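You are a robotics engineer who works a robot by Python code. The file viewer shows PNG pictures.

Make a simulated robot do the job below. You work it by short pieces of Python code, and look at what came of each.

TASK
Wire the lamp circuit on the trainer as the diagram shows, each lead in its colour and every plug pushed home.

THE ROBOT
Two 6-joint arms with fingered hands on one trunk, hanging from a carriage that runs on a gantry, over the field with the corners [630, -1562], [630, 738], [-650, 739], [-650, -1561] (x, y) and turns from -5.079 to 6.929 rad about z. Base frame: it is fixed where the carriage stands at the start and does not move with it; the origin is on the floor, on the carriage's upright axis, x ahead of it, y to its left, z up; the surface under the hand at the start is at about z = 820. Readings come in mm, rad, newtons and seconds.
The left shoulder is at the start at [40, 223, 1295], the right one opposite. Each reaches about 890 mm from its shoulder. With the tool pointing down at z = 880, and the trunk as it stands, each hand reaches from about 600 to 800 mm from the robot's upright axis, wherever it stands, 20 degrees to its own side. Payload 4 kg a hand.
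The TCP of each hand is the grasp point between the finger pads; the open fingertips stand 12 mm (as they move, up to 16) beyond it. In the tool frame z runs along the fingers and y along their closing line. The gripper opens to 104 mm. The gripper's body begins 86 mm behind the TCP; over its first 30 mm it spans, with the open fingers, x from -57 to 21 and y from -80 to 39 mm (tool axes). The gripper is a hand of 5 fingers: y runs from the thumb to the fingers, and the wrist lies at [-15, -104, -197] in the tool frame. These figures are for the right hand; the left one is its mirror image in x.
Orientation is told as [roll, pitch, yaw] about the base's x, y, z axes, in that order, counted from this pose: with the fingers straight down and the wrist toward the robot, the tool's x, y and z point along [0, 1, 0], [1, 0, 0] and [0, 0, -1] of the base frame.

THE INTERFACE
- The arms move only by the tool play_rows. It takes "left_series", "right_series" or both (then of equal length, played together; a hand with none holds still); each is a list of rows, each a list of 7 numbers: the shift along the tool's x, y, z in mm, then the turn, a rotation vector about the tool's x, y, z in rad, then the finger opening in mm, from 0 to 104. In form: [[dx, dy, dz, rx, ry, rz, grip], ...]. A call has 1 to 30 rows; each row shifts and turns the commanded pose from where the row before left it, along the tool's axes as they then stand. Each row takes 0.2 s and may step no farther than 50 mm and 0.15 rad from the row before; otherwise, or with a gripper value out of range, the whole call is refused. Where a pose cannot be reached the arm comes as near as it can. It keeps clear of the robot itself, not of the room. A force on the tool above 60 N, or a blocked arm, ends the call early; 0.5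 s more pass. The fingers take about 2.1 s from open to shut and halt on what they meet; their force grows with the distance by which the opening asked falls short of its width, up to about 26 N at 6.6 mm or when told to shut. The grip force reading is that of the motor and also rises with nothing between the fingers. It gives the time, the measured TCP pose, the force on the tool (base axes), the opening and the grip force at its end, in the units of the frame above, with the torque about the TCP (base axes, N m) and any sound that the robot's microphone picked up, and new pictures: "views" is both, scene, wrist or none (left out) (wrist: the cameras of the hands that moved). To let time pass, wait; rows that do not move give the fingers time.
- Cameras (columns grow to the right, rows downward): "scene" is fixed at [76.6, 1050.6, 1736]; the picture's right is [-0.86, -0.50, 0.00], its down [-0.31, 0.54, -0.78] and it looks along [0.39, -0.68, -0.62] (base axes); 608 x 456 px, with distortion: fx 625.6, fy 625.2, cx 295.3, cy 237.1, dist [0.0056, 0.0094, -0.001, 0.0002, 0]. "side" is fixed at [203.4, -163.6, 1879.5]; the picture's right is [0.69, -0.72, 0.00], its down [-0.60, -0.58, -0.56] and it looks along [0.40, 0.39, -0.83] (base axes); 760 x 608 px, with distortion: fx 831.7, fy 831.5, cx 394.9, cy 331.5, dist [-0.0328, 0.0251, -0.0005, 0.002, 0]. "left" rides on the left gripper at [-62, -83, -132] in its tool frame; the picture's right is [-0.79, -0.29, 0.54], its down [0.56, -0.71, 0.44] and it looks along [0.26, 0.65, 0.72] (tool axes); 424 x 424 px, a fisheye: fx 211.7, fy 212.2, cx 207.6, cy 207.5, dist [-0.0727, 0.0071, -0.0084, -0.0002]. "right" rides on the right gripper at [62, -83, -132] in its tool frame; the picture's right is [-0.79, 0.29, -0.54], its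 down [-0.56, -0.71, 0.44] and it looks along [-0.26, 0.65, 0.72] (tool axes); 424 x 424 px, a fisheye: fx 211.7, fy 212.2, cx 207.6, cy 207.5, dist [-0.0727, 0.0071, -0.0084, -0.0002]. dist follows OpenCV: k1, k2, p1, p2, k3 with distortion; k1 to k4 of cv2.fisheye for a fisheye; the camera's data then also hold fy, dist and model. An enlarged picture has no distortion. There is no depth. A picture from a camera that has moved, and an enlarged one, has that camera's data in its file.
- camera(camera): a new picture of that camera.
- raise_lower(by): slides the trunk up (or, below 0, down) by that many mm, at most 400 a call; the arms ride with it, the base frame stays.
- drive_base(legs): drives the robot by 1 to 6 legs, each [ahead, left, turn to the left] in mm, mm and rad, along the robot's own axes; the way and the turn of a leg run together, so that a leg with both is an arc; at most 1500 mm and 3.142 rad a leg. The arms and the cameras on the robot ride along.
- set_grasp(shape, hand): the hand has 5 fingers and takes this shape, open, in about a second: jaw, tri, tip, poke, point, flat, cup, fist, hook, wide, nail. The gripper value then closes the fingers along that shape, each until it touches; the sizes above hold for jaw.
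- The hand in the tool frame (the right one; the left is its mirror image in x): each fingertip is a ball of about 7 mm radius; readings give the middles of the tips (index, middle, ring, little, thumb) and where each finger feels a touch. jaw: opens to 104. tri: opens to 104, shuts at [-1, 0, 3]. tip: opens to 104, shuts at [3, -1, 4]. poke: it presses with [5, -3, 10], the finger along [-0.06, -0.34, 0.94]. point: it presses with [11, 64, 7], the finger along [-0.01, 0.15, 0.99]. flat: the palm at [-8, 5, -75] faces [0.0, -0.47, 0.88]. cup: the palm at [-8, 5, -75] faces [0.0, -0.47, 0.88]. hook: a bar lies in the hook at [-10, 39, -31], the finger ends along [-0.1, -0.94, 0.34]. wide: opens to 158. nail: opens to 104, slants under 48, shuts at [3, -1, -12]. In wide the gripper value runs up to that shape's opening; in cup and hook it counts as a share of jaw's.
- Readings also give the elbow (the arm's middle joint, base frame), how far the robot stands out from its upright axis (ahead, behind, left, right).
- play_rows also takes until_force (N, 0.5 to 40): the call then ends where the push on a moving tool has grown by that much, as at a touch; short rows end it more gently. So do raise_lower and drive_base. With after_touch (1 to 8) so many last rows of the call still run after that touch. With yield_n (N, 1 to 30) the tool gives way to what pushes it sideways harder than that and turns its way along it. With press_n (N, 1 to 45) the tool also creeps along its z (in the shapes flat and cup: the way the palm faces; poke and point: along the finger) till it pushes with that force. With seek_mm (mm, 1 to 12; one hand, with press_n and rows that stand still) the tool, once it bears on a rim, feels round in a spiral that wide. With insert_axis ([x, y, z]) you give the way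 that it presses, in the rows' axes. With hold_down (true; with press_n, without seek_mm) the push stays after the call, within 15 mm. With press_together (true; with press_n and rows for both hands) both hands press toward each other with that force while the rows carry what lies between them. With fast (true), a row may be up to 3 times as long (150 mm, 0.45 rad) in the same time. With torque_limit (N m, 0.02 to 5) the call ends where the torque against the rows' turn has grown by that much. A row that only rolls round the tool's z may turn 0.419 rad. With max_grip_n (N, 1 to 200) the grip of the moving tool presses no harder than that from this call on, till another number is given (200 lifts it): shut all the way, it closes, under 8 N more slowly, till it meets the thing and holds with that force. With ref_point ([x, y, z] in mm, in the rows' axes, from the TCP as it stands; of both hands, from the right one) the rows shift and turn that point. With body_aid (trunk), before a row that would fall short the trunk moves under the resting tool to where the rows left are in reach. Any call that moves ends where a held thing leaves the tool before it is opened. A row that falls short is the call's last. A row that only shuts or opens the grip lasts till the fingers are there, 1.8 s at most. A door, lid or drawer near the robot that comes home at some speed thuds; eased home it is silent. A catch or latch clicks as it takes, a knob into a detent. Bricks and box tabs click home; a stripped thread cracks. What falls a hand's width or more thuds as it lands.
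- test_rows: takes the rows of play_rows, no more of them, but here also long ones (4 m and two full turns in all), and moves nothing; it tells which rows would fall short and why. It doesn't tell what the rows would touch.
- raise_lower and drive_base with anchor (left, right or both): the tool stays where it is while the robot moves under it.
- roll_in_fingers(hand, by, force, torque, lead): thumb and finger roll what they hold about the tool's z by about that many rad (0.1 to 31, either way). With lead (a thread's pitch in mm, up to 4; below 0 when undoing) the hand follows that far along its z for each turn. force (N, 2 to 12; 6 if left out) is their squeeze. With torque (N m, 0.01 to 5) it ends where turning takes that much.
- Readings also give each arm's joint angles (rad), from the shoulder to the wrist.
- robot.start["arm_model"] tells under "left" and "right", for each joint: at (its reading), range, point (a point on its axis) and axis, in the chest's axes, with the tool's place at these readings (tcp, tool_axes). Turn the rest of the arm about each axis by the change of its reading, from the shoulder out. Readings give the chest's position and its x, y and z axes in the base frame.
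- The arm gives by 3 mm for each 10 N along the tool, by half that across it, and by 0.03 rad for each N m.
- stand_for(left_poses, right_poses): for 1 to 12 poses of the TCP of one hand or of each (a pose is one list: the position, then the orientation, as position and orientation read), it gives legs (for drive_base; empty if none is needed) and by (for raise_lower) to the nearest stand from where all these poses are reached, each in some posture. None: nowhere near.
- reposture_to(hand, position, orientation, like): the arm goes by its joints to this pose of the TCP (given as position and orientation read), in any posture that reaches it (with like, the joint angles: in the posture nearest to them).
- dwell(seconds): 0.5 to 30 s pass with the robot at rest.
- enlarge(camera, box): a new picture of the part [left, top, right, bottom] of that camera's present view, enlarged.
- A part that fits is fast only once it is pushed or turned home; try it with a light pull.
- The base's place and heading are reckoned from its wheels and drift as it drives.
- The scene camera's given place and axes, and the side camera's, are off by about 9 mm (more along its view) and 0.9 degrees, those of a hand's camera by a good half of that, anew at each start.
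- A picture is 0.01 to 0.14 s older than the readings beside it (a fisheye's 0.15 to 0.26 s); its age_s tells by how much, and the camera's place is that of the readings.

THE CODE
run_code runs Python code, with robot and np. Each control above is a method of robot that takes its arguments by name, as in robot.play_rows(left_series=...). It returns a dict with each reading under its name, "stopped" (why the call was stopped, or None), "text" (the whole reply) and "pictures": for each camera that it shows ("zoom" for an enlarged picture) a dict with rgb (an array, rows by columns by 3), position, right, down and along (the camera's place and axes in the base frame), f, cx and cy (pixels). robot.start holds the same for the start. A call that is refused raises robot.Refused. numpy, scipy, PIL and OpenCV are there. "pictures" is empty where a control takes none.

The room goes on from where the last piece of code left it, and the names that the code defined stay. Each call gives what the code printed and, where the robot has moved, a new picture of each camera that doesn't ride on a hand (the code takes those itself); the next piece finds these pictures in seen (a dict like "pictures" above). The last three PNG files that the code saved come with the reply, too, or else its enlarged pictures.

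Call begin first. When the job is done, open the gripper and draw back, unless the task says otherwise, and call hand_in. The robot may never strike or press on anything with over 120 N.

Request:
begin()

```text
The code runs in /workdir/runs/start0.
time: 0.0
left_position: [592.6, 423.8, 1216.7]
left_orientation: [0.0, 0.001, -0.001]
left_contact_force: [-0.1, 0.5, -0.2]
left_ft_torque: [0.01, 0.0, 0.01]
left_grip_width: 103.8
left_finger_force: 0.1
left_shape: jaw
left_fingertips: [[-11.1, 57.8, 2.8], [9.4, 59.2, 4.4], [30.5, 59.5, 0.6], [55.0, 55.1, -17.6], [-0.7, -59.3, 1.9]]
left_joint angles: [0.995, 0.461, 0.0, 1.66, 0.478, -2.0, 0.044]
left_elbow: [315.7, 377.6, 1153.7]
right_position: [486.1, -386.0, 1087.4]
right_orientation: [0.0, 0.0, 0.0]
right_contact_force: [-0.5, 0.4, -0.4]
right_ft_torque: [0.02, 0.02, 0.0]
right_grip_width: 103.7
right_finger_force: 0.1
right_shape: jaw
right_fingertips: [[10.5, 58.1, 2.6], [-10.2, 59.5, 4.6], [-31.0, 58.4, -0.2], [-54.7, 55.1, -17.8], [-0.1, -58.1, 2.2]]
right_joint angles: [-0.393, 1.984, 0.0, 2.248, 0.885, -0.644, 1.269]
right_elbow: [121.8, -539.2, 1410.6]
trunk travel left (down, up): [-628.0, 172.0]
robot x, y, heading: [0.3, 0.7, -0.001]
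stands out: [668.0, 94.0, 487.0, 619.0]
chest position: [-0.5, 0.3, 1295.4]
chest axes: [[1.0, 0.0, 0.0], [0.0, 1.0, 0.0], [0.0, 0.0, 1.0]]
at 0 s; pictures: scene, side
```

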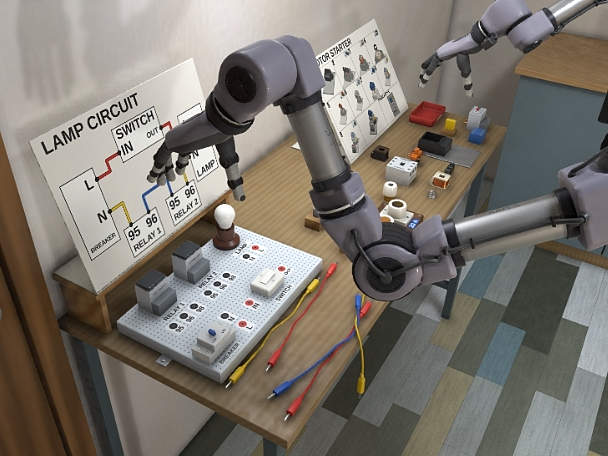

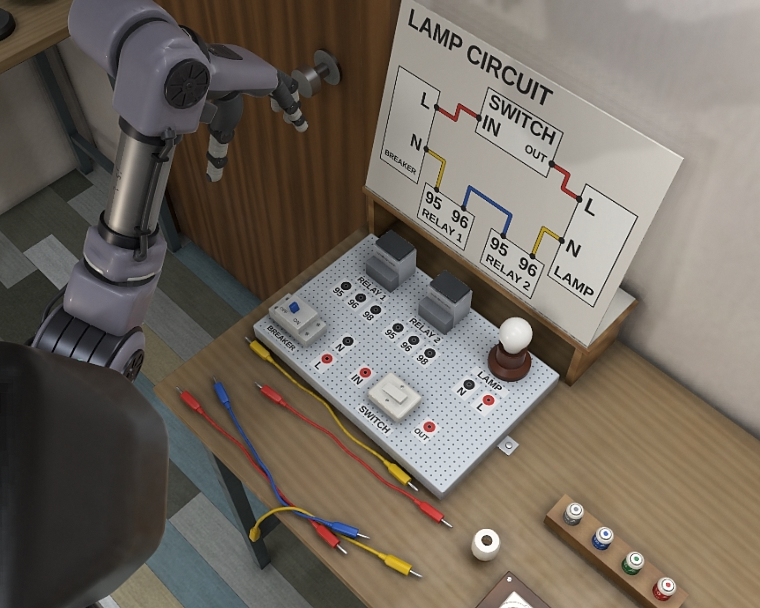

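```python
import numpy as np, cv2
from PIL import Image
print(robot.start.keys())
for k,v in robot.start.items():
    if k not in('pictures','text'): print(k,v)
for k,v in robot.start['pictures'].items():
    print(k,{a:b for a,b in v.items() if a!='rgb'})
r=robot.enlarge(camera='side',box=[360,0,700,340]); Image.fromarray(r['pictures']['zoom']['rgb']).save('a.png')
print({a:b for a,b in r['pictures']['zoom'].items() if a!='rgb'}, r['pictures']['zoom']['rgb'].shape)
r=robot.enlarge(camera='side',box=[240,220,570,510]); Image.fromarray(r['pictures']['zoom']['rgb']).save('b.png')
r=robot.enlarge(camera='side',box=[160,320,470,600]); Image.fromarray(r['pictures']['zoom']['rgb']).save('c.png')
```

```text
dict_keys(['stopped', 'text', 'time', 'left_position', 'left_orientation', 'left_contact_force', 'left_ft_torque', 'left_grip_width', 'left_finger_force', 'left_shape', 'left_fingertips', 'left_joint angles', 'left_elbow', 'right_position', 'right_orientation', 'right_contact_force', 'right_ft_torque', 'right_grip_width', 'right_finger_force', 'right_shape', 'right_fingertips', 'right_joint angles', 'right_elbow', 'trunk travel left (down, up)', 'robot x, y, heading', 'stands out', 'chest position', 'chest axes', 'pictures', 'arm_model'])
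stopped None
time 0.0
left_position [592.6, 423.8, 1216.7]
left_orientation [0.0, 0.001, -0.001]
left_contact_force [-0.1, 0.5, -0.2]
left_ft_torque [0.01, 0.0, 0.01]
left_grip_width 103.8
left_finger_force 0.1
left_shape jaw
left_fingertips [[-11.1, 57.8, 2.8], [9.4, 59.2, 4.4], [30.5, 59.5, 0.6], [55.0, 55.1, -17.6], [-0.7, -59.3, 1.9]]
left_joint angles [0.995, 0.461, 0.0, 1.66, 0.478, -2.0, 0.044]
left_elbow [315.7, 377.6, 1153.7]
right_position [486.1, -386.0, 1087.4]
right_orientation [0.0, 0.0, 0.0]
right_contact_force [-0.5, 0.4, -0.4]
right_ft_torque [0.02, 0.02, 0.0]
right_grip_width 103.7
right_finger_force 0.1
right_shape jaw
right_fingertips [[10.5, 58.1, 2.6], [-10.2, 59.5, 4.6], [-31.0, 58.4, -0.2], [-54.7, 55.1, -17.8], [-0.1, -58.1, 2.2]]
right_joint angles [-0.393, 1.984, 0.0, 2.248, 0.885, -0.644, 1.269]
right_elbow [121.8, -539.2, 1410.6]
trunk travel left (down, up) [-628.0, 172.0]
robot x, y, heading [0.3, 0.7, -0.001]
stands out [668.0, 94.0, 487.0, 619.0]
chest position [-0.5, 0.3, 1295.4]
chest axes [[1.0, 0.0, 0.0], [0.0, 1.0, 0.0], [0.0, 0.0, 1.0]]
arm_model {'left': {'at': [0.99431, 0.46094, 0.0, 1.66051, 0.47752, -1.99927, 0.04398], 'range': [[-1.15192, 2.96706], [-0.40143, 2.56563], [0.0, 0.0], [0.03491, 2.51327], [-2.86234, 2.86234], [-2.00713, 2.00713], [-3.00197, 3.00197]], 'point': [[40.0, 152.4, 0.0], [40.0, 223.0, 0.0], [117.5, 268.9, -50.4], [314.9, 376.1, -142.6], [386.0, 385.5, -68.2], [488.1, 439.7, 118.1], [521.2, 439.7, 74.1]], 'axis': [[0.0, -1.0, 0.0], [0.545, 0.0, 0.8384], [0.0, 0.0, 0.0], [0.373, -0.8956, -0.2425], [-0.4755, 0.0399, -0.8788], [-0.035, -0.999, -0.0264], [-0.6019, 0.0, 0.7986]], 'slides': [False, False, False, False, False, False, False], 'tcp': [592.5, 424.7, -79.2], 'tool_axes': [[-0.0001, 1.0, 0.0], [1.0, 0.0001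, 0.0001], [0.0001, 0.0, -1.0]]}, 'right': {'at': [-0.3927, 1.98409, 0.0, 2.24798, 0.88453, -0.64455, 1.26833], 'range': [[-1.15192, 2.96706], [-0.40143, 2.56563], [0.0, 0.0], [0.03491, 2.51327], [-2.86234, 2.86234], [-2.00713, 2.00713], [-3.00197, 3.00197]], 'point': [[40.0, -152.3, 0.0], [40.0, -223.0, 0.0], [55.9, -317.5, 38.3], [120.9, -538.1, 116.1], [203.7, -503.0, 65.2], [382.4, -401.1, -10.4], [415.5, -401.1, -54.3]], 'axis': [[0.0, -1.0, 0.0], [-0.9239, 0.0, 0.3827], [0.0, 0.0, 0.0], [0.3505, 0.4017, 0.8461], [0.6236, 0.5739, -0.5308], [0.7626, -0.2976, 0.5743], [0.6016, 0.0004, -0.7988]], 'slides': [False, False, False, False, False, False, False], 'tcp': [486.8, -386.0, -207.6], 'tool_axes': [[-0.0005, 1.0, 0.0002], [1.0, 0.0005, -0.0002], [-0.0002, 0.0002, -1.0]]}}
scene {'position': array([  76.6, 1050.6, 1736. ]), 'right': array([-0.8646, -0.5025,  0.    ]), 'down': array([-0.3136,  0.5395, -0.7814]), 'along': array([ 0.3927, -0.6756, -0.624 ]), 'f': 625.6, 'cx': 295.3, 'cy': 237.1, 'fy': 625.2, 'dist': array([ 0.0056,  0.0094, -0.001 ,  0.0002,  0.    ]), 'model': 'radial', 'age_s': 0.035}
right {'position': array([ 405.3, -324.4, 1219.1]), 'right': array([ 0.2902, -0.7884,  0.5424]), 'down': array([-0.7059, -0.5591, -0.435 ]), 'along': array([ 0.6463, -0.2566, -0.7187]), 'f': 211.7, 'cx': 207.6, 'cy': 207.5, 'fy': 212.2, 'dist': array([-0.0727,  0.0071, -0.0084, -0.0002]), 'model': 'fisheye', 'age_s': 0.205}
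left {'position': array([ 510.3,  364.4, 1347.5]), 'right': array([-0.2867, -0.7895, -0.5427]), 'down': array([-0.7072,  0.5565, -0.4361]), 'along': array([ 0.6463,  0.2587, -0.718 ]), 'f': 211.7, 'cx': 207.6, 'cy': 207.5, 'fy': 212.2, 'dist': array([-0.0727,  0.0071, -0.0084, -0.0002]), 'model': 'fisheye', 'age_s': 0.195}
side {'position': array([ 203.4, -163.6, 1879.5]), 'right': array([ 0.6946, -0.7194,  0.    ]), 'down': array([-0.5977, -0.577 , -0.5566]), 'along': array([ 0.4004,  0.3866, -0.8308]), 'f': 831.7, 'cx': 394.9, 'cy': 331.5, 'fy': 831.5, 'dist': array([-0.0328,  0.0251, -0.0005,  0.002 ,  0.    ]), 'model': 'radial', 'age_s': 0.04}
{'position': array([ 203.4, -163.6, 1879.5]), 'right': array([ 0.6946, -0.7194,  0.    ]), 'down': array([-0.5977, -0.577 , -0.5566]), 'along': array([ 0.4004,  0.3866, -0.8308]), 'f': 1476.0, 'cx': 139.4, 'cy': 591.5, 'age_s': 0.04} (607, 760, 3)
at 0 s; pictures: a.png, b.png, c.png
```

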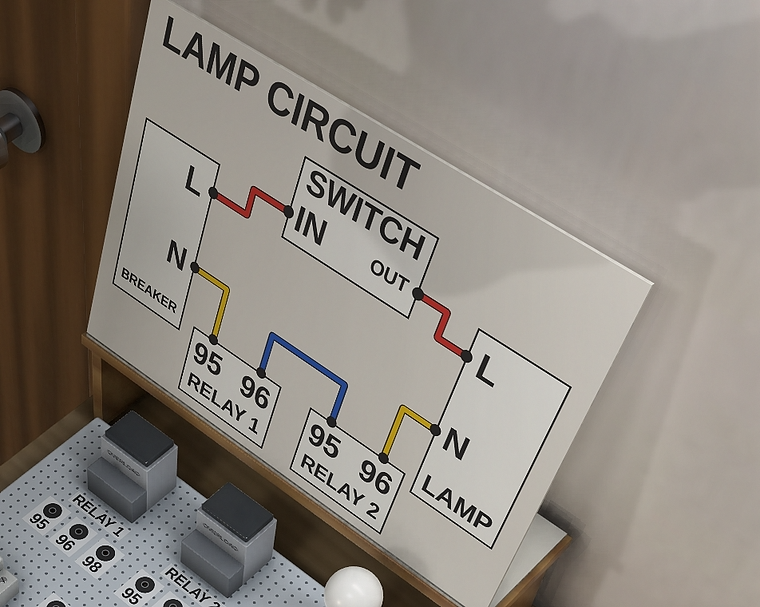

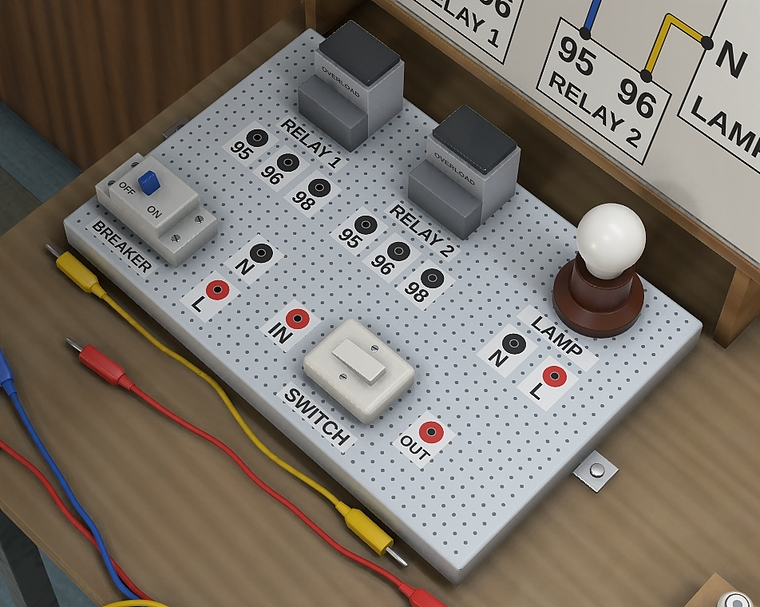

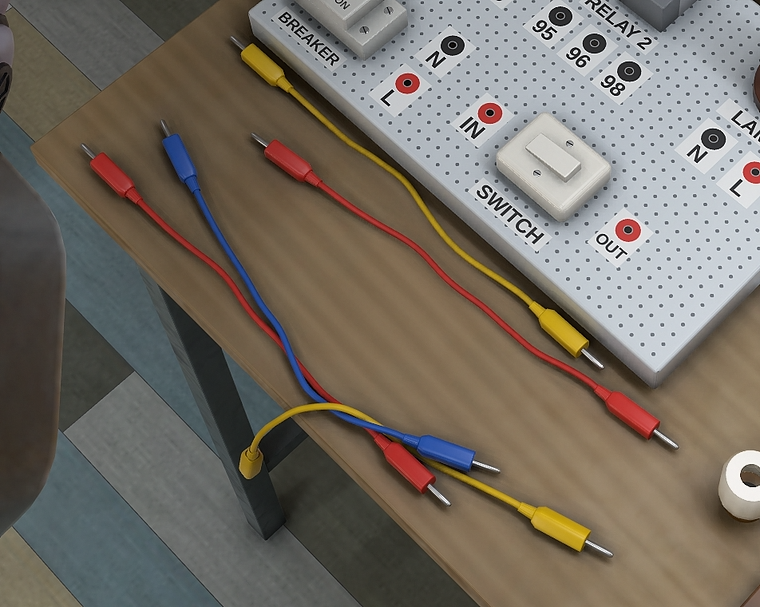

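```python
lib = r'''
import numpy as np, cv2
from PIL import Image, ImageDraw
from scipy.spatial.transform import Rotation as Rot
np.set_printoptions(precision=3, suppress=True, linewidth=160)
R0=np.array([[0,1,0],[1,0,0],[0,0,-1.]]).T
def o2R(o): return Rot.from_euler('xyz',o).as_matrix()@R0
def R2o(R): return Rot.from_matrix(R@R0.T).as_euler('xyz')
def unit(v):
    v=np.array(v,float); return v/np.linalg.norm(v)
def camR(c):
    M=np.array([c['right'],c['down'],c['along']],float)
    u,s,vt=np.linalg.svd(M); return u@vt
def camK(c): return np.array([[c['f'],0,c['cx']],[0,c.get('fy',c['f']),c['cy']],[0,0,1.]])
def ray(c,uv):
    p=np.array(uv,float).reshape(1,1,2); m=c.get('model')
    if m=='fisheye': q=cv2.fisheye.undistortPoints(p,camK(c),np.array(c['dist'],float))
    elif m=='radial': q=cv2.undistortPoints(p,camK(c),np.array(c['dist'],float))
    else: q=np.array([(uv[0]-c['cx'])/c['f'],(uv[1]-c['cy'])/c['f']])
    q=q.ravel(); return unit(camR(c).T@np.array([q[0],q[1],1]))
def proj(c,P):
    P=np.array(P,float); one=P.ndim==1; P=P.reshape(-1,3)
    Q=(P-np.array(c['position']))@camR(c).T; m=c.get('model')
    if m=='fisheye':
        r=np.hypot(Q[:,0],Q[:,1]); th=np.arctan2(r,Q[:,2]); k=c['dist']
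        td=th*(1+k[0]*th**2+k[1]*th**4+k[2]*th**6+k[3]*th**8)
        uv=np.c_[c['cx']+c['f']*td*Q[:,0]/r, c['cy']+c['fy']*td*Q[:,1]/r]
    elif m=='radial':
        uv=cv2.projectPoints(Q,np.zeros(3),np.zeros(3),camK(c),np.array(c['dist'],float))[0].reshape(-1,2)
    else: uv=np.c_[c['cx']+c['f']*Q[:,0]/Q[:,2],c['cy']+c['f']*Q[:,1]/Q[:,2]]
    return uv[0] if one else uv
def onz(c,uv,z):
    d=ray(c,uv); p=np.array(c['position']); return p+d*(z-p[2])/d[2]
def tri(*obs):
    A=np.zeros((3,3)); b=np.zeros(3); L=[]
    for c,uv in obs:
        d=ray(c,uv); p=np.array(c['position']); M=np.eye(3)-np.outer(d,d); A+=M; b+=M@p; L.append((M,p))
    X=np.linalg.solve(A,b); return X,[float(np.linalg.norm(M@(X-p))) for M,p in L]
def save(c,name,scale=1):
    im=Image.fromarray(c['rgb'] if isinstance(c,dict) else c)
    if scale!=1: im=im.resize((int(im.width*scale),int(im.height*scale)),Image.BICUBIC)
    im.save(name)
def meta(c): return {a:b for a,b in c.items() if a!='rgb'}
'''
open('lib.py','w').write(lib); exec(lib)
def zoom(cam,box,name=None):
    r=robot.enlarge(camera=cam,box=[int(round(x)) for x in box]); c=r['pictures']['zoom']
    if name: save(c,name)
    return c
def cam(cname,name=None,scale=2):
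    c=robot.camera(camera=cname)['pictures'][cname]
    if name: save(c,name,scale)
    return c
zs_board=zoom('side',[240,220,570,510]); zs_leads=zoom('side',[160,320,470,600])
zc_board=zoom('scene',[110,200,330,390],'a.png')
zc_leads=zoom('scene',[210,250,400,440],'b.png')
l0=cam('left','c.png')
print(meta(zc_board),meta(zc_leads),meta(zs_board),meta(zs_leads))
```

```text
{'position': array([  76.6, 1050.6, 1736. ]), 'right': array([-0.865, -0.502,  0.   ]), 'down': array([-0.314,  0.539, -0.781]), 'along': array([ 0.393, -0.676, -0.624]), 'f': 1494.6, 'cx': 483.8, 'cy': 88.5, 'age_s': 0.035} {'position': array([  76.6, 1050.6, 1736. ]), 'right': array([-0.865, -0.502,  0.   ]), 'down': array([-0.314,  0.539, -0.781]), 'along': array([ 0.393, -0.676, -0.624]), 'f': 1494.6, 'cx': 280.7, 'cy': -31.0, 'age_s': 0.035} {'position': array([ 203.4, -163.6, 1879.5]), 'right': array([ 0.695, -0.719,  0.   ]), 'down': array([-0.598, -0.577, -0.557]), 'along': array([ 0.4  ,  0.387, -0.831]), 'f': 1734.6, 'cx': 359.4, 'cy': 232.9, 'age_s': 0.04} {'position': array([ 203.4, -163.6, 1879.5]), 'right': array([ 0.695, -0.719,  0.   ]), 'down': array([-0.598, -0.577, -0.557]), 'along': array([ 0.4  ,  0.387, -0.831]), 'f': 1790.0, 'cx': 553.9, 'cy': 24.6, 'age_s': 0.04}
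at 0 s; pictures: a.png, b.png, c.png
```

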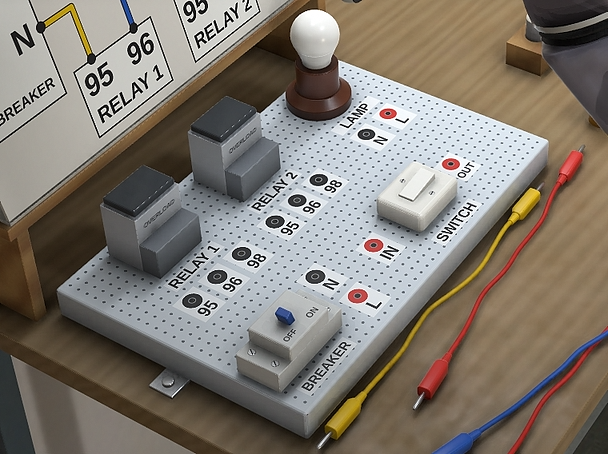

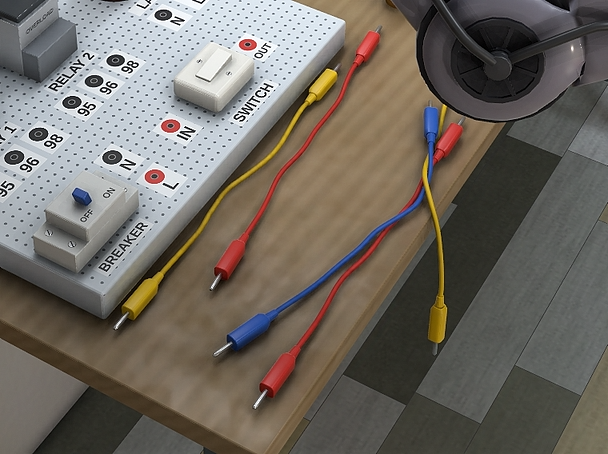

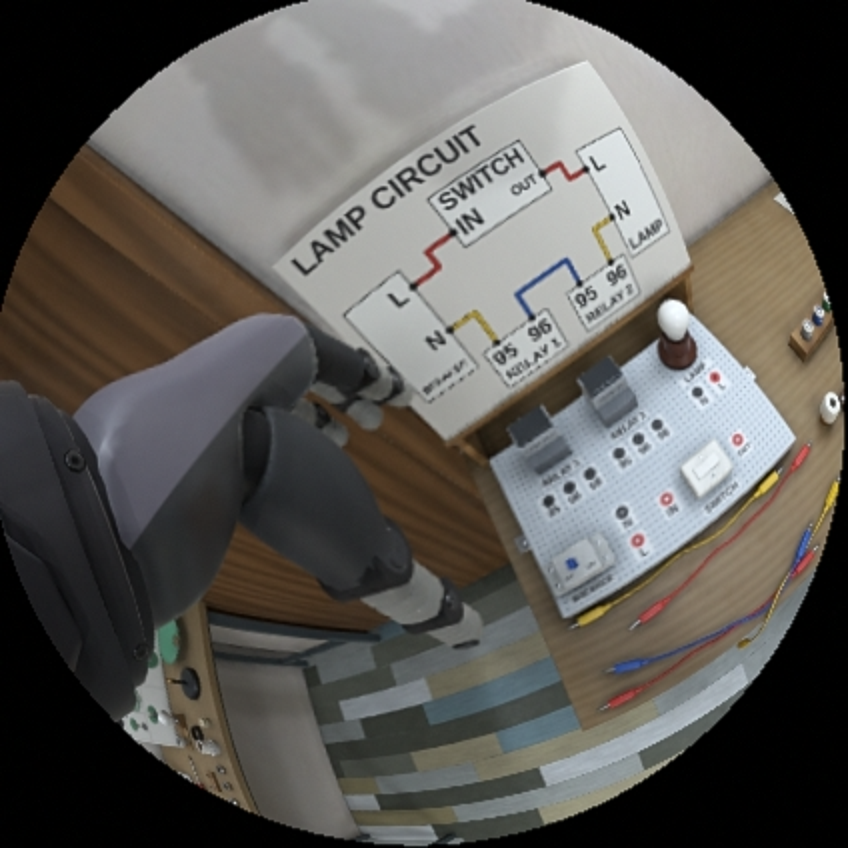

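```python
S={'R1_95':((257,137),(192,300)),'R1_96':((288,162),(217,277)),'R1_98':((319,187),(242,254)),
'R2_95':((365,224),(275,222)),'R2_96':((398,251),(298,201)),'R2_98':((432,277),(319,180)),
'BN':((261,252),(314,276)),'BL':((217,289),(357,296)),'IN':((297,319),(373,245)),'OUT':((431,431),(451,164)),
'LN':((513,343),(366,134)),'LL':((554,376),(388,114)),
'bulb':((611,238),(315,34)),'cornerFR':((456,567),(548,142)),'cornerFL':((65,221),(305,415)),'cornerBL':((311,29),(58,290)),
'brk_lever':((149,178),(284,313)),'sw_screw1':((374,348),(403,180)),'sw_screw2':((343,376),(430,193)),
'r1top':((361,50),(139,189)),'r2top':((477,138),(224,117))}
P0={}
for k,(a,b) in S.items():
    X,e=tri((zs_board,a),(zc_board,b)); P0[k]=X; print(k,X,np.round(e,1))
L={'y1a_tip':((232,37),(116,329)),'y1a_back':((290,88),(162,273)),'y1b_tip':((603,366),(338,65)),'y1b_back':((533,306),(307,104)),
'r1a_tip':((252,136),(212,291)),'r1a_back':((319,183),(246,235)),'r1b_tip':((677,447),(381,27)),'r1b_back':((597,391),(355,67)),
'ba_tip':((164,121),(214,356)),'ba_back':((196,190),(277,310)),'r2a_tip':((84,146),(254,407)),'r2a_back':((137,199),(298,347)),
'bb_tip':((499,470),(430,100)),'bb_back':((405,440),(432,150)),'r2b_tip':((449,504),(463,118)),'r2b_back':((379,437),(436,160)),'y2a_back':((255,445),(440,296))}
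for k,(a,b) in L.items():
    X,e=tri((zs_leads,a),(zc_leads,b)); P0[k]=X; print(k,X,np.round(e,1))
for uv in [(30,148),(480,606),(250,0)]: print(onz(zs_leads,uv,820))
for uv in [(612,556),(519,508)]: print(onz(zs_leads,uv,827))
```

```text
R1_95 [712.585 436.453 836.417] [2.3 2.3]
R1_96 [712.868 404.021 834.604] [2.7 2.7]
R1_98 [712.321 371.387 834.152] [3.2 3.2]
R2_95 [712.461 324.593 833.055] [3.4 3.4]
R2_96 [712.136 291.576 831.927] [3.8 3.8]
R2_98 [712.692 258.986 831.52 ] [4.1 4.1]
BN [643.741 361.723 833.614] [2.4 2.4]
BL [600.362 362.084 832.843] [2.5 2.5]
IN [622.897 304.28  831.291] [2.5 2.5]
OUT [623.084 177.391 828.059] [4.2 4.2]
LN [712.981 182.285 829.424] [4. 4.]
LL [713.195 145.086 827.464] [4.6 4.6]
bulb [779.749 161.814 909.13 ] [5. 5.]
cornerFR [563.583 100.517 823.2  ] [4.4 4.4]
cornerFL [564.518 484.757 832.626] [1.7 1.7]
cornerBL [816.334 482.522 835.456] [2.3 2.3]
brk_lever [612.679 440.654 879.221] [2.7 2.7]
sw_screw1 [633.413 240.384 852.474] [3.6 3.6]
sw_screw2 [604.433 241.297 850.634] [3.1 3.1]
r1top [788.183 401.911 898.984] [4. 4.]
r2top [788.644 288.762 895.575] [4.4 4.4]
y1a_tip [548.945 491.583 810.188] [2. 2.]
y1a_back [548.844 428.926 810.939] [2.3 2.3]
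y1b_tip [552.263 131.924 798.546] [3.4 3.4]
y1b_back [550.713 193.318 799.962] [3.3 3.3]
r1a_tip [506.683 421.198 806.272] [1.8 1.8]
r1a_back [513.324 359.407 807.618] [2.3 2.3]
r1b_tip [544.348  61.653 796.871] [4.5 4.5]
r1b_back [538.294 123.828 795.834] [3.1 3.1]
ba_tip [471.73  473.666 807.702] [1.8 1.8]
ba_back [451.632 414.261 810.066] [1.8 1.8]
r2a_tip [421.44  497.57  808.364] [0.9 0.9]
r2a_back [419.663 437.091 811.124] [1.5 1.5]
bb_tip [457.321 131.497 798.335] [3. 3.]
bb_back [429.205 187.622 798.368] [3.8 3.8]
r2b_tip [420.99  138.345 798.888] [2.5 2.5]
r2b_back [419.14  199.851 801.636] [3.2 3.2]
y2a_back [372.418 278.818 732.126] [2.9 2.9]
[393.462 515.859 820.   ]
[389.417  76.13  820.   ]
[577.577 501.445 820.   ]
[462.839  39.235 827.   ]
[445.266  99.019 827.   ]
at 0 s; pictures: none, as the robot has not moved
```

```python
for shp in ['tri','tip','nail']:
    r=robot.set_grasp(shape=shp,hand='left'); print(shp,'open',r['left_grip_width'],r['left_fingertips'])
    for g in [48,34,24,12]:
        r=robot.play_rows(left_series=[[0,0,0,0,0,0,g]]); print(g,r['left_grip_width'],r['left_fingertips'])
    if shp!='tri':
        a=zoom('side',[130,10,330,190]); b=zoom('scene',[120,70,290,220]); c=cam('left')
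        h=600
        ims=[cv2.resize(x['rgb'],(int(x['rgb'].shape[1]*h/x['rgb'].shape[0]),h)) for x in (a,b,c)]
        save(np.hstack(ims),shp+'.png')
print(r['text'])
```

```text
tri open 104.0 [[-11.1, 57.8, 2.8], [9.4, 59.2, 4.4], [26.0, -7.2, -50.5], [42.1, -10.8, -55.1], [-0.7, -59.3, 1.9]]
48 46.7 [[-8.5, 30.8, 4.2], [9.9, 30.9, 4.6], [26.3, -7.4, -54.6], [41.4, -9.7, -62.4], [-0.2, -32.0, 3.1]]
34 31.9 [[-6.3, 21.9, 4.0], [10.4, 22.5, 2.8], [26.1, -7.3, -56.0], [41.4, -9.7, -62.4], [-0.3, -20.5, 2.6]]
24 22.6 [[-7.5, 17.8, 3.7], [10.8, 18.2, 4.0], [26.1, -7.3, -56.0], [41.4, -9.7, -62.4], [-0.6, -16.3, 2.1]]
12 12.7 [[-6.4, 11.3, 2.8], [9.3, 10.2, 1.7], [26.2, -8.1, -56.7], [41.5, -8.8, -62.4], [0.0, -6.8, 0.7]]
tip open 96.8 [[-10.2, 56.0, 4.1], [10.1, -4.5, -42.7], [26.8, -6.2, -55.0], [41.9, -10.0, -62.0], [-0.1, -57.4, 2.7]]
48 47.8 [[-8.2, 30.0, 4.3], [10.5, -4.3, -47.1], [26.8, -6.2, -55.0], [41.9, -10.0, -62.0], [0.4, -31.7, 2.9]]
34 33.6 [[-6.4, 19.2, 3.0], [10.6, -4.4, -48.6], [25.8, -6.6, -55.5], [41.5, -10.0, -62.9], [-0.5, -22.1, 1.9]]
24 26.6 [[-7.1, 19.0, 3.3], [9.9, -3.3, -46.6], [26.7, -6.4, -54.9], [41.4, -9.5, -61.8], [-0.4, -19.8, 3.3]]
12 11.8 [[-7.2, 13.1, 4.0], [9.9, -3.3, -46.6], [26.7, -6.4, -54.9], [41.5, -9.9, -61.2], [0.2, -14.2, 3.3]]
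nail open 96.0 [[-11.5, 56.3, 3.1], [9.9, -3.3, -46.6], [26.7, -6.4, -54.9], [41.5, -9.9, -61.2], [0.2, -57.9, 2.9]]
48 41.9 [[-7.8, 28.4, -11.4], [9.9, -3.5, -47.7], [26.1, -7.6, -55.8], [42.3, -9.9, -62.6], [-1.2, -29.6, -11.3]]
34 33.5 [[-7.9, 21.8, -11.6], [10.7, -3.5, -47.5], [25.1, -6.8, -55.1], [42.3, -9.9, -62.6], [-1.4, -24.9, -13.1]]
24 22.7 [[-7.6, 17.6, -12.0], [10.7, -3.5, -47.5], [25.1, -6.8, -55.1], [42.3, -9.9, -62.6], [-0.1, -19.2, -12.8]]
12 12.9 [[-6.8, 12.1, -11.6], [10.7, -3.5, -47.5], [25.1, -6.8, -55.1], [42.4, -10.0, -61.2], [-0.9, -13.5, -12.4]]
time: 18.6
left_position: [592.7, 423.8, 1216.7]
left_orientation: [0.0, 0.001, -0.001]
left_contact_force: [0.8, 0.0, 1.1]
left_mean force: [0.02, -0.22, -0.08]
left_ft_torque: [-0.01, 0.01, 0.0]
left_grip_width: 12.9
left_finger_force: 0.0
left_shape: nail
left_fingertips: [[-6.8, 12.1, -11.6], [10.7, -3.5, -47.5], [25.1, -6.8, -55.1], [42.4, -10.0, -61.2], [-0.9, -13.5, -12.4]]
left_joint angles: [0.995, 0.461, 0.0, 1.66, 0.478, -2.0, 0.044]
left_elbow: [315.7, 377.6, 1153.7]
right_position: [486.1, -386.0, 1087.4]
right_orientation: [0.0, 0.0, 0.0]
right_contact_force: [0.7, 0.2, 0.2]
right_mean force: [0.05, -0.13, 0.1]
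right_ft_torque: [0.0, -0.01, -0.03]
right_grip_width: 103.7
right_finger_force: 0.1
right_shape: jaw
right_fingertips: [[10.5, 58.1, 2.6], [-10.2, 59.5, 4.6], [-31.0, 58.4, -0.2], [-54.7, 55.1, -17.8], [-0.1, -58.1, 2.2]]
right_joint angles: [-0.393, 1.984, 0.0, 2.248, 0.885, -0.644, 1.269]
right_elbow: [121.8, -539.2, 1410.6]
left joints allow a turn about the tool's z of: [0.698, -0.175]
trunk travel left (down, up): [-628.0, 172.0]
robot x, y, heading: [0.3, 0.7, -0.001]
stands out: [648.0, 94.0, 487.0, 619.0]
chest position: [-0.5, 0.3, 1295.4]
chest axes: [[1.0, 0.0, 0.0], [0.0, 1.0, 0.0], [0.0, 0.0, 1.0]]
at 19 s; pictures: scene, side
```

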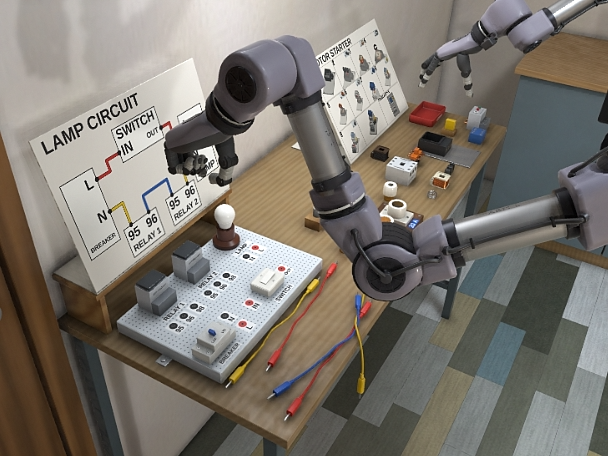

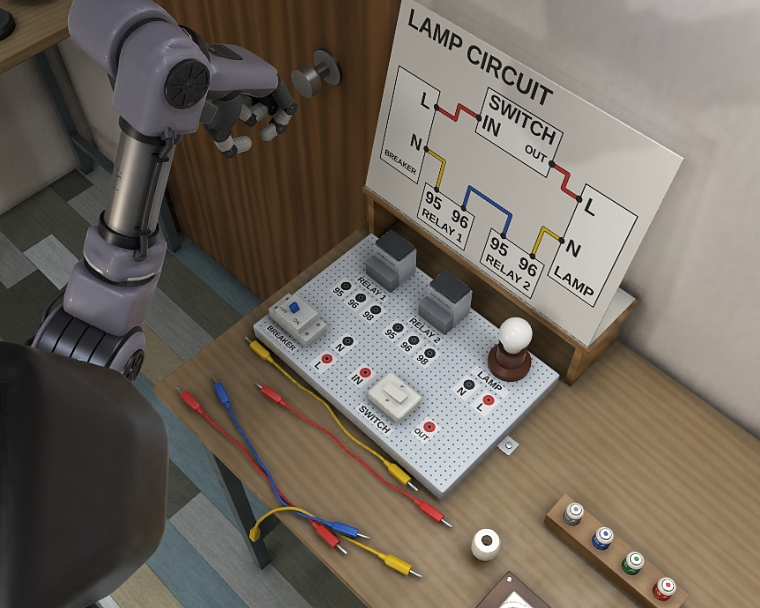

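View /workdir/runs/start0/tip.png

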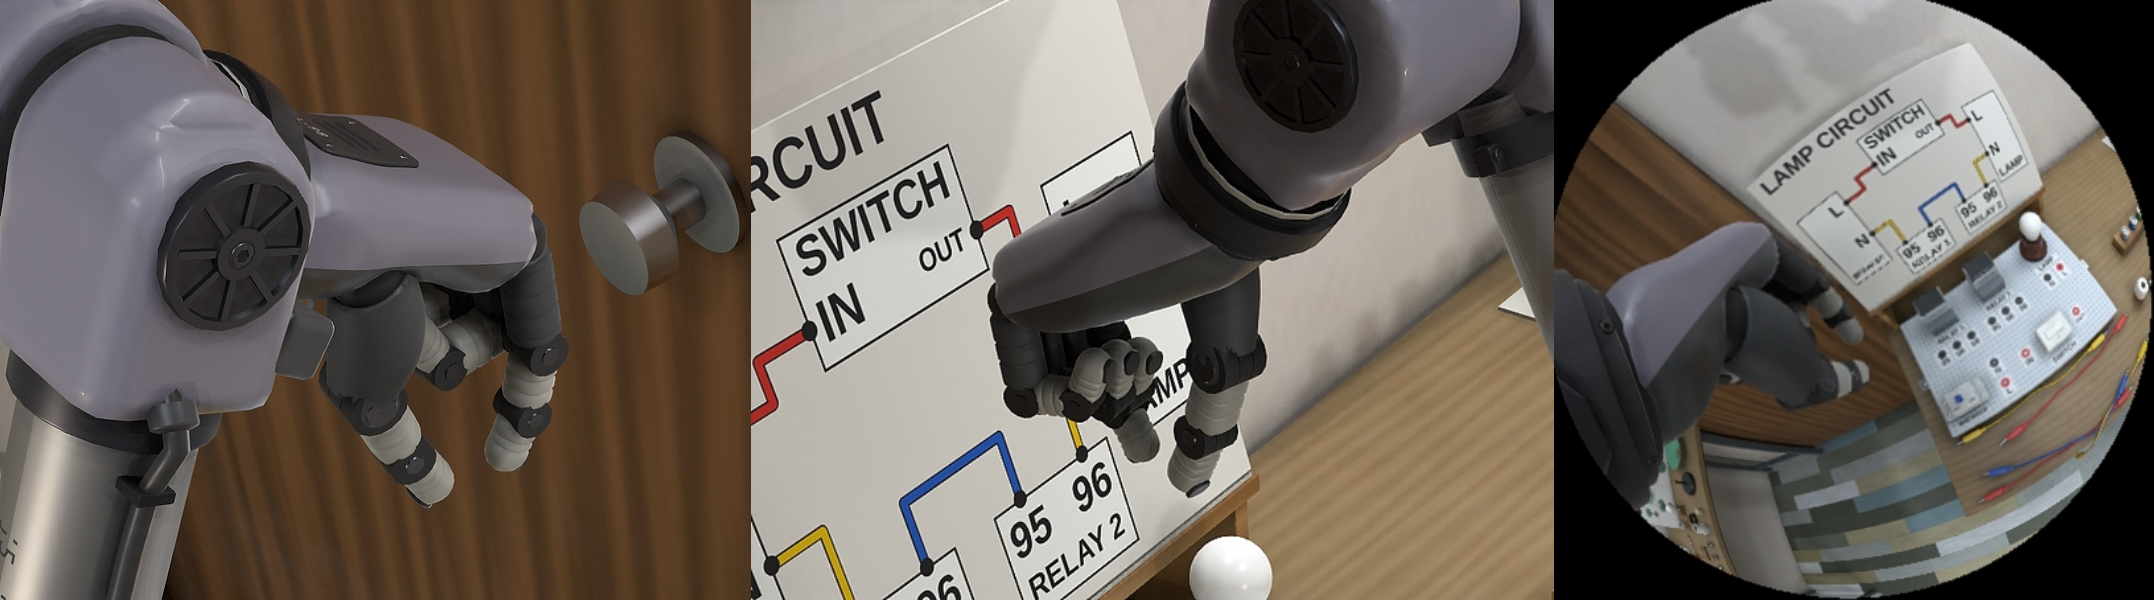

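View /workdir/runs/start0/nail.png

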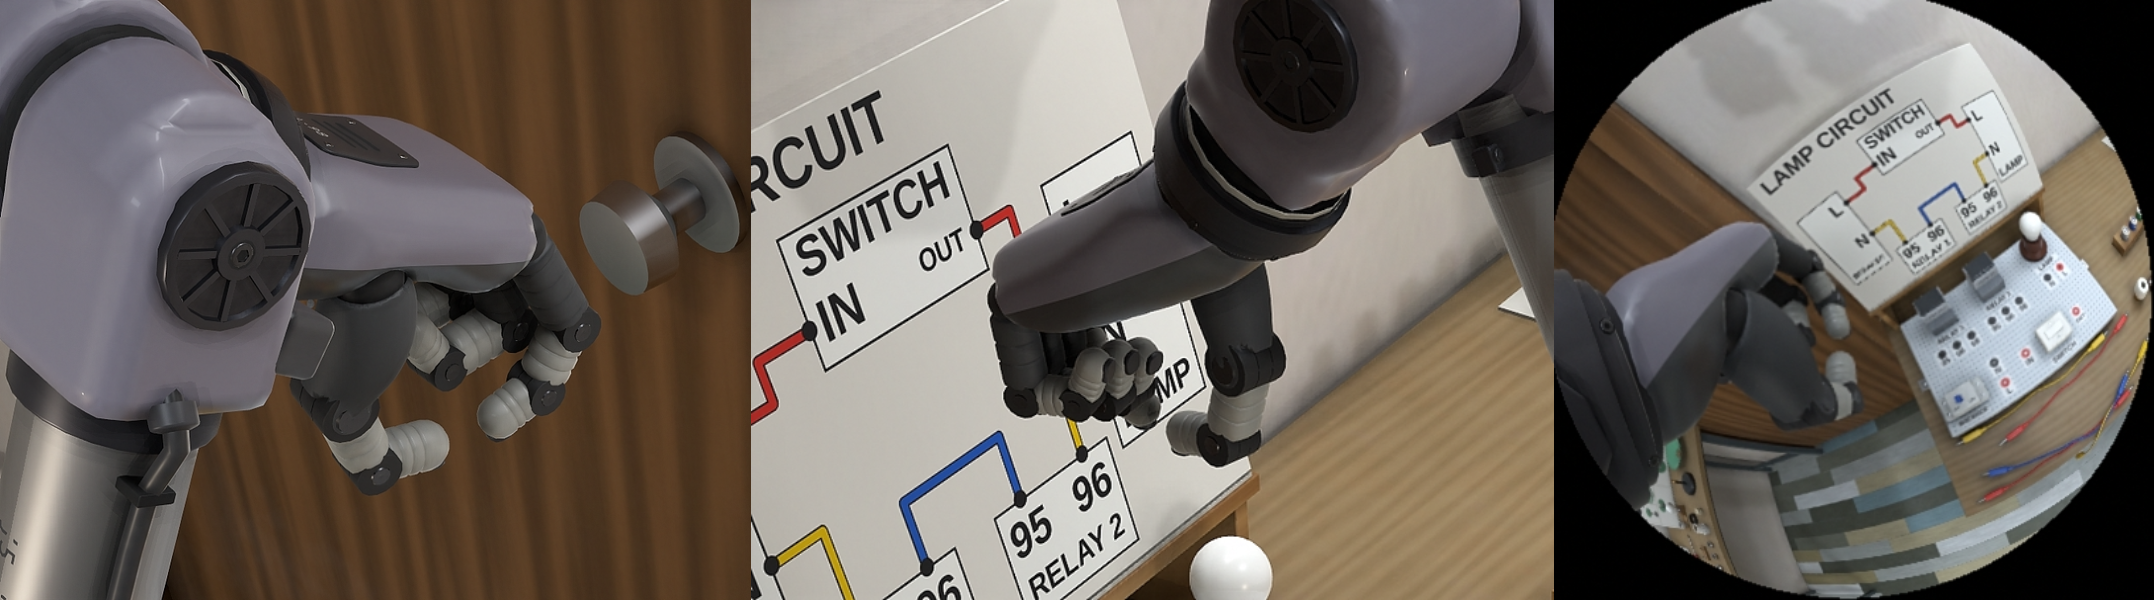

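```python
lib2=r'''
AM=robot.start['arm_model']; JI=[0,1,3,4,5,6]
def rodr(a,t):
    K=np.array([[0,-a[2],a[1]],[a[2],0,-a[0]],[-a[1],a[0],0]]); return np.eye(3)+np.sin(t)*K+(1-np.cos(t))*K@K
_M={}
for h in('left','right'):
    m=AM[h]; u,s,vt=np.linalg.svd(np.array(m['tool_axes']).T)
    _M[h]=dict(at=np.array(m['at'])[JI],rng=np.array(m['range'])[JI],pt=np.array(m['point'])[JI],ax=np.array([unit(m['axis'][i]) for i in JI]),tcp=np.array(m['tcp']),R=u@vt)
def fk(h,q):
    m=_M[h]; R=np.eye(3); t=np.zeros(3); pts=[]; axs=[]
    for i in range(6):
        p=R@m['pt'][i]+t; a=R@m['ax'][i]; pts.append(p); axs.append(a)
        Q=rodr(a,q[i]-m['at'][i]); R=Q@R; t=Q@(t-p)+p
    return R@m['tcp']+t,R@m['R'],np.array(pts),np.array(axs)
def rlog(R):
    v=np.array([R[2,1]-R[1,2],R[0,2]-R[2,0],R[1,0]-R[0,1]])/2; s=np.linalg.norm(v); c=(np.trace(R)-1)/2
    if s<1e-6: return v if c>0 else Rot.from_matrix(R).as_rotvec()
    return v/s*np.arctan2(s,c)
def ik(h,p,R,q0,n=40):
    q=np.array(q0,float); m=_M[h]
    for it in range(n):
        P,Q,pts,axs=fk(h,q); e=np.r_[p-P,200*rlog(R@Q.T)]
        if np.linalg.norm(e)<0.3: return q,True
        J=np.r_[np.cross(axs,P-pts).T,200*axs.T]
        d=np.linalg.solve(J.T@J+25*np.eye(6),J.T@e); k=np.abs(d).max()
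        if k>0.5: d*=0.5/k
        q=np.clip(q+d,m['rng'][:,0],m['rng'][:,1])
    return q,False
def margin(h,q): r=_M[h]['rng']; return np.minimum(q-r[:,0],r[:,1]-q).min()
def Rz(a): return rodr(np.array([0,0,1.]),a)
def to_chest(B,p,R): # B = x,y,heading,z
    Z=Rz(B[2]); return Z.T@(np.array(p)-np.array([B[0],B[1],B[3]])),Z.T@R
SG={'right':1,'left':-1}
def pin_t(h,beta): return np.array([SG[h]*np.cos(beta),0,np.sin(beta)])
def frame_from(pt,yt,pw,yw):
    pt=unit(pt); yt=unit(yt-pt*(yt@pt)); pw=unit(pw); yw=unit(yw-pw*(yw@pw))
    return np.c_[pw,yw,np.cross(pw,yw)]@np.c_[pt,yt,np.cross(pt,yt)].T
EY=np.array([0,1.,0]); EZ=np.array([0,0,1.]); EX=np.array([1.,0,0])
def R_pick(h,u,beta):
    u=unit(u); y=SG[h]*np.cross(u,EZ)*np.sign(np.cos(beta)); return frame_from(pin_t(h,beta),EY,u,y)
def R_ins(h,psi,beta,pt=None):
    return frame_from(pin_t(h,beta) if pt is None else pt,EY,-EZ,np.array([np.cos(psi),np.sin(psi),0]))
'''
open('lib2.py','w').write(lib2); exec(lib2)
st=robot.start
for h in('left','right'):
    q=np.array(st[h+'_joint angles'])[JI]; P,Q,pts,axs=fk(h,q); print(P,pts)
a=zoom('side',[240,490,380,570],'a.png')
b=zoom('scene',[330,285,390,405],'b.png')
c=zoom('side',[250,375,310,410],'c.png')
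```

```text
[592.44  424.693 -79.037] [[  40.     152.4      0.   ]
 [  40.     223.       0.   ]
 [ 314.991  376.118 -142.405]
 [ 386.072  385.543  -67.99 ]
 [ 488.145  439.789  118.311]
 [ 521.223  439.766   74.294]]
[ 486.718 -385.841 -207.762] [[  40.    -152.3      0.   ]
 [  40.    -223.       0.   ]
 [ 120.924 -538.112  116.05 ]
 [ 203.709 -503.009   65.127]
 [ 382.392 -401.128  -10.537]
 [ 415.474 -401.091  -54.451]]
at 19 s; pictures: a.png, b.png, c.png
```

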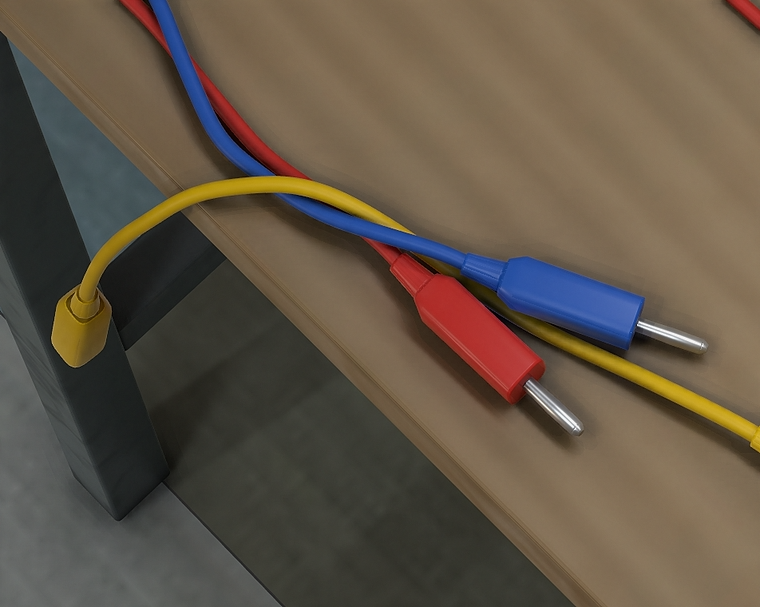

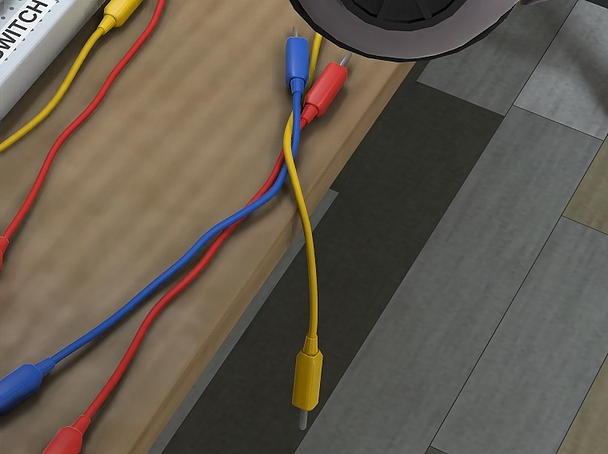

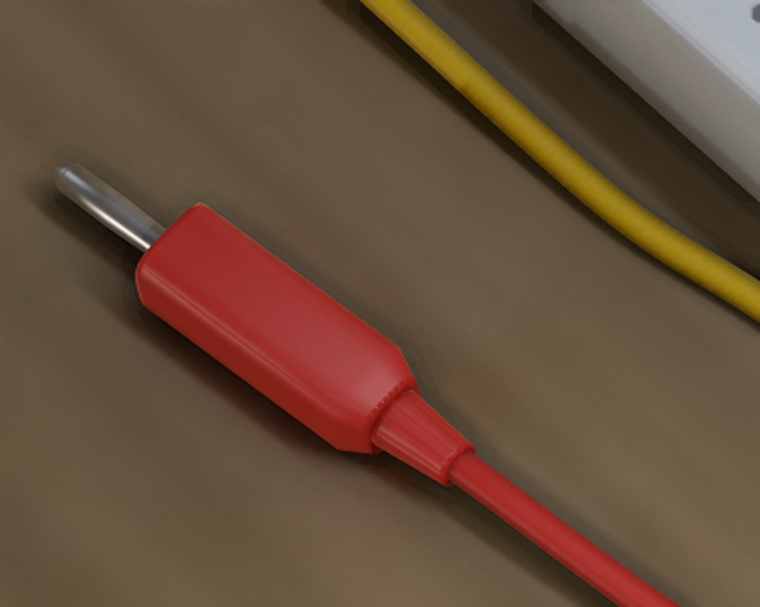

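```python
rng=np.random.default_rng(0)
def ik_all(h,p,R,n=14):
    r=_M[h]['rng']; out=[]
    for i in range(n):
        q,ok=ik(h,p,R,rng.uniform(r[:,0],r[:,1]),30)
        if ok and not any(np.abs(q-o).max()<0.1 for o in out): out.append(q)
    return out
import time; t=time.time()
beta=np.radians(40)
h='right'
for name,R in [('pick+y',R_pick(h,EY,beta)),('ins0',R_ins(h,0,beta)),('ins45',R_ins(h,np.radians(45),beta)),('ins90',R_ins(h,np.radians(90),beta))]:
    print(name,R2o(R))
    for z in (-450,-300):
        for x in (450,600):
            s=''
            for y in (-500,-300,-100,100):
                qs=ik_all(h,np.array([x,y,z]),R,8)
                if qs:
                    q=max(qs,key=lambda q:margin(h,q)); s+=' | '+np.array2string(q,precision=1)+'%.2f'%margin(h,q)
                else: s+=' | --'
            print(z,x,s)
print(time.time()-t)
```

```text
pick+y [0.698 0.    0.   ]
-450 450  | [ 0.   1.   1.3  1.8 -1.  -0.3]1.01 | [-0.2  0.6  1.9  1.2 -0.9  0.3]0.63 | [-0.1 -0.1  2.   0.5 -1.2  0.2]0.25 | --
-450 600  | -- | [ 0.4  0.5  0.9 -1.8  1.   2.7]0.28 | [ 0.3 -0.1  1.5  0.5 -1.1  0.2]0.31 | --
-300 450  | [-0.3  1.5  1.6  2.4 -0.7 -0.3]0.42 | [-0.8  2.2  1.8 -2.1 -0.4 -1.6]0.32 | [ 0.1 -0.2  2.3  0.3 -1.7  0.3]0.16 | --
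-300 600  | -- | [ 0.4  0.5  1.7  1.  -1.3  0.4]0.68 | [ 0.5  0.2  1.5 -2.4  1.3 -2.9]0.14 | --
ins0 [-0.873  0.     0.   ]
-450 450  | [-0.1  0.3  1.7 -0.6 -0.9  0. ]0.69 | [-0.1 -0.3  1.7 -1.2 -0.9 -0. ]0.09 | -- | --
-450 600  | [ 0.4  0.2  1.1 -0.7 -0.8  0. ]0.59 | [ 0.4 -0.2  1.1 -1.1 -0.9  0.2]0.20 | -- | --
-300 450  | [ 0.   0.4  2.1 -0.4 -1.4 -0.2]0.44 | [ 0.  -0.1  2.4  2.4  1.5  2.5]0.16 | -- | --
-300 600  | [ 0.5  0.2  1.5 -0.5 -1.2 -0.3]0.63 | [ 0.4 -0.3  1.5 -1.  -1.2 -0.3]0.12 | -- | --
ins45 [-0.873  0.     0.785]
-450 450  | [-0.4  0.7  1.8  0.2 -0.4 -0.6]0.69 | [-0.3 -0.1  2.1 -0.  -0.7 -1.1]0.35 | -- | --
-450 600  | [ 0.2  0.6  1.1 -2.   0.4  1.4]0.90 | [ 0.1 -0.   1.6 -0.  -0.7 -1.1]0.37 | -- | --
-300 450  | -- | [-0.1 -0.1  2.4 -0.  -1.3 -1.2]0.09 | -- | --
-300 600  | [ 0.2  0.7  1.8  0.5 -0.9 -0.9]0.73 | [ 0.3 -0.   1.9 -0.  -1.2 -1.1]0.36 | -- | --
ins90 [-0.873 -0.     1.571]
-450 450  | [-0.2  0.9  1.1 -1.   1.   0.3]0.99 | [-0.2  0.6  1.6 -1.5  0.8  0.7]0.90 | [-0.2  0.1  1.8 -2.2  0.9  1. ]0.48 | --
-450 600  | [ 0.5  0.7  0.9  1.6 -1.2 -2.5]0.49 | [ 0.3  0.4  1.1 -1.7  1.   0.7]0.84 | [ 0.2 -0.2  1.6  0.6 -1.1 -2. ]0.22 | [ 0.3 -0.4  1.2 -2.6  0.7  1. ]0.04
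-300 450  | -- | [-0.3  1.1  2.  -1.4  0.6  1.2]0.55 | [-0.   0.2  2.2 -2.4  1.3  1.5]0.31 | --
-300 600  | [ 0.4  0.9  1.4  1.7 -1.2 -2.1]0.78 | [ 0.3  0.6  1.5 -1.8  1.1  1.1]0.88 | [ 0.4  0.1  1.7 -2.4  1.2  1.3]0.49 | --
4.118167161941528
at 19 s; pictures: none, as the robot has not moved
```

```python
h='left'
socks=['R1_95','R1_96','R2_95','R2_96','LN','LL','BN','BL','IN','OUT']
picks={'r1b':((540,100),(0.1,-1,0)),'y1b':((530,170),(0,-1,0)),'bb':((440,165),(0.45,-0.89,0)),'r2b':((420,175),(0,-1,0)),'y2b':((452,75),(0.28,-0.96,0)),'mid':((500,300),(0,-1,0))}
def best(h,B,p,R,seeds):
    pc,Rc=to_chest(B,p,R); b=None
    for s in seeds:
        q,ok=ik(h,pc,Rc,s)
        if ok and q[4]<0 and (b is None or margin(h,q)>margin(h,b)): b=q
    return b
for R in (R_pick(h,-EY,beta),R_ins(h,np.radians(-45),beta)):
    print(R2o(R),ik_all(h,np.array([500,350,-430]),R))
```

```text
[-0.698  0.     0.   ] [array([ 0.028,  0.684,  1.685,  1.291, -0.974,  0.157]), array([ 0.073,  0.7  ,  1.25 , -1.554,  0.951,  2.809])]
[ 0.873  0.    -0.785] [array([-0.157,  0.153,  1.971,  0.071, -0.78 , -1.007]), array([-0.153,  0.615,  1.881, -2.792,  0.665,  2.341])]
at 19 s; pictures: none, as the robot has not moved
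```

```python
sp=[np.array([0.028,0.684,1.685,1.291,-0.974,0.157])]; si=[np.array([-0.157,0.153,1.971,0.071,-0.78,-1.007]),np.array([0.2,0.5,1.2,-0.3,-0.6,-0.3])]
def ev(B,psi):
    out=[]
    for k,(xy,u) in picks.items():
        m=[best(h,B,[xy[0],xy[1],z],R_pick(h,np.array(u,float),beta),sp) for z in(805,950)]
        out.append(-1 if any(q is None for q in m) else min(margin(h,q) for q in m))
    for k in socks:
        m=[best(h,B,[P0[k][0],P0[k][1],z],R_ins(h,np.radians(psi),beta),si) for z in(850,930)]
        out.append(-1 if any(q is None for q in m) else min(min(margin(h,q),-q[4]) for q in m))
    return np.array(out)
for B in [(0,0,0,1295),(0,0,-0.2,1250),(0,0,-0.35,1230),(50,-100,0,1250),(50,0,-0.25,1250),(100,100,-0.5,1250),(50,150,-0.55,1230),(100,250,-0.8,1230)]:
    for psi in (-30,-60): print(B,psi,np.round(ev(B,psi),1))
```

```text
(0, 0, 0, 1295) -30 [ 0.2  0.5  0.1  0.2 -1.   0.5  0.5  0.5  0.3  0.3  0.1  0.   0.4  0.4  0.3 -1. ]
(0, 0, 0, 1295) -60 [ 0.2  0.5  0.1  0.2 -1.   0.5  0.7  0.7  0.5  0.5  0.2  0.1  0.7  0.7  0.5  0.1]
(0, 0, -0.2, 1250) -30 [ 0.3  0.3 -1.  -1.   0.  -1.   0.7  0.7  0.6  0.5  0.3  0.2  0.7  0.5  0.5  0.1]
(0, 0, -0.2, 1250) -60 [ 0.3  0.3 -1.  -1.   0.  -1.   0.7  0.7  0.8  0.7  0.5  0.4  0.6  0.5  0.5  0.4]
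(0, 0, -0.35, 1230) -30 [ 0.2 -1.  -1.  -1.  -1.  -1.   0.7  0.8  0.8  0.7  0.5  0.4  0.5  0.4  0.5  0.3]
(0, 0, -0.35, 1230) -60 [ 0.2 -1.  -1.  -1.  -1.  -1.   0.3  0.5  0.6  0.7  0.7  0.6 -1.  -1.  -1.   0.3]
(50, -100, 0, 1250) -30 [ 0.3  0.4 -1.  -1.  -1.   0.3  0.6  0.7  0.6  0.5  0.2  0.1  0.7  0.6  0.6  0.1]
(50, -100, 0, 1250) -60 [ 0.3  0.4 -1.  -1.  -1.   0.3  0.8  0.8  0.8  0.7  0.5  0.3  0.7  0.6  0.5  0.5]
(50, 0, -0.25, 1250) -30 [ 0.1  0.1 -1.  -1.  -1.  -1.   0.8  0.7  0.7  0.6  0.3  0.2  0.5  0.4  0.4  0.1]
(50, 0, -0.25, 1250) -60 [ 0.1  0.1 -1.  -1.  -1.  -1.   0.5  0.5  0.6  0.6  0.5  0.4  0.5 -1.   0.3  0.3]
(100, 100, -0.5, 1250) -30 [-1.  -1.  -1.  -1.  -1.  -1.  -1.   0.4  0.4  0.4  0.2  0.1  0.2  0.1  0.2 -1. ]
(100, 100, -0.5, 1250) -60 [-1.  -1.  -1.  -1.  -1.  -1.  -1.  -1.  -1.   0.3  0.3  0.3 -1.  -1.  -1.   0.1]
(50, 150, -0.55, 1230) -30 [ 0.  -1.  -1.  -1.  -1.  -1.   0.4  0.5  0.5  0.6  0.3  0.2  0.3  0.2  0.3  0. ]
(50, 150, -0.55, 1230) -60 [ 0.  -1.  -1.  -1.  -1.  -1.  -1.  -1.   0.4  0.4  0.5  0.3 -1.  -1.   0.1  0.2]
(100, 250, -0.8, 1230) -30 [-1.  -1.  -1.  -1.  -1.  -1.  -1.   0.2  0.3  0.4  0.3  0.2  0.1  0.1  0.2 -1. ]
(100, 250, -0.8, 1230) -60 [-1.  -1.  -1.  -1.  -1.  -1.  -1.  -1.  -1.   0.2  0.4  0.3 -1.  -1.  -1.  -1. ]
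at 19 s; pictures: none, as the robot has not moved
```

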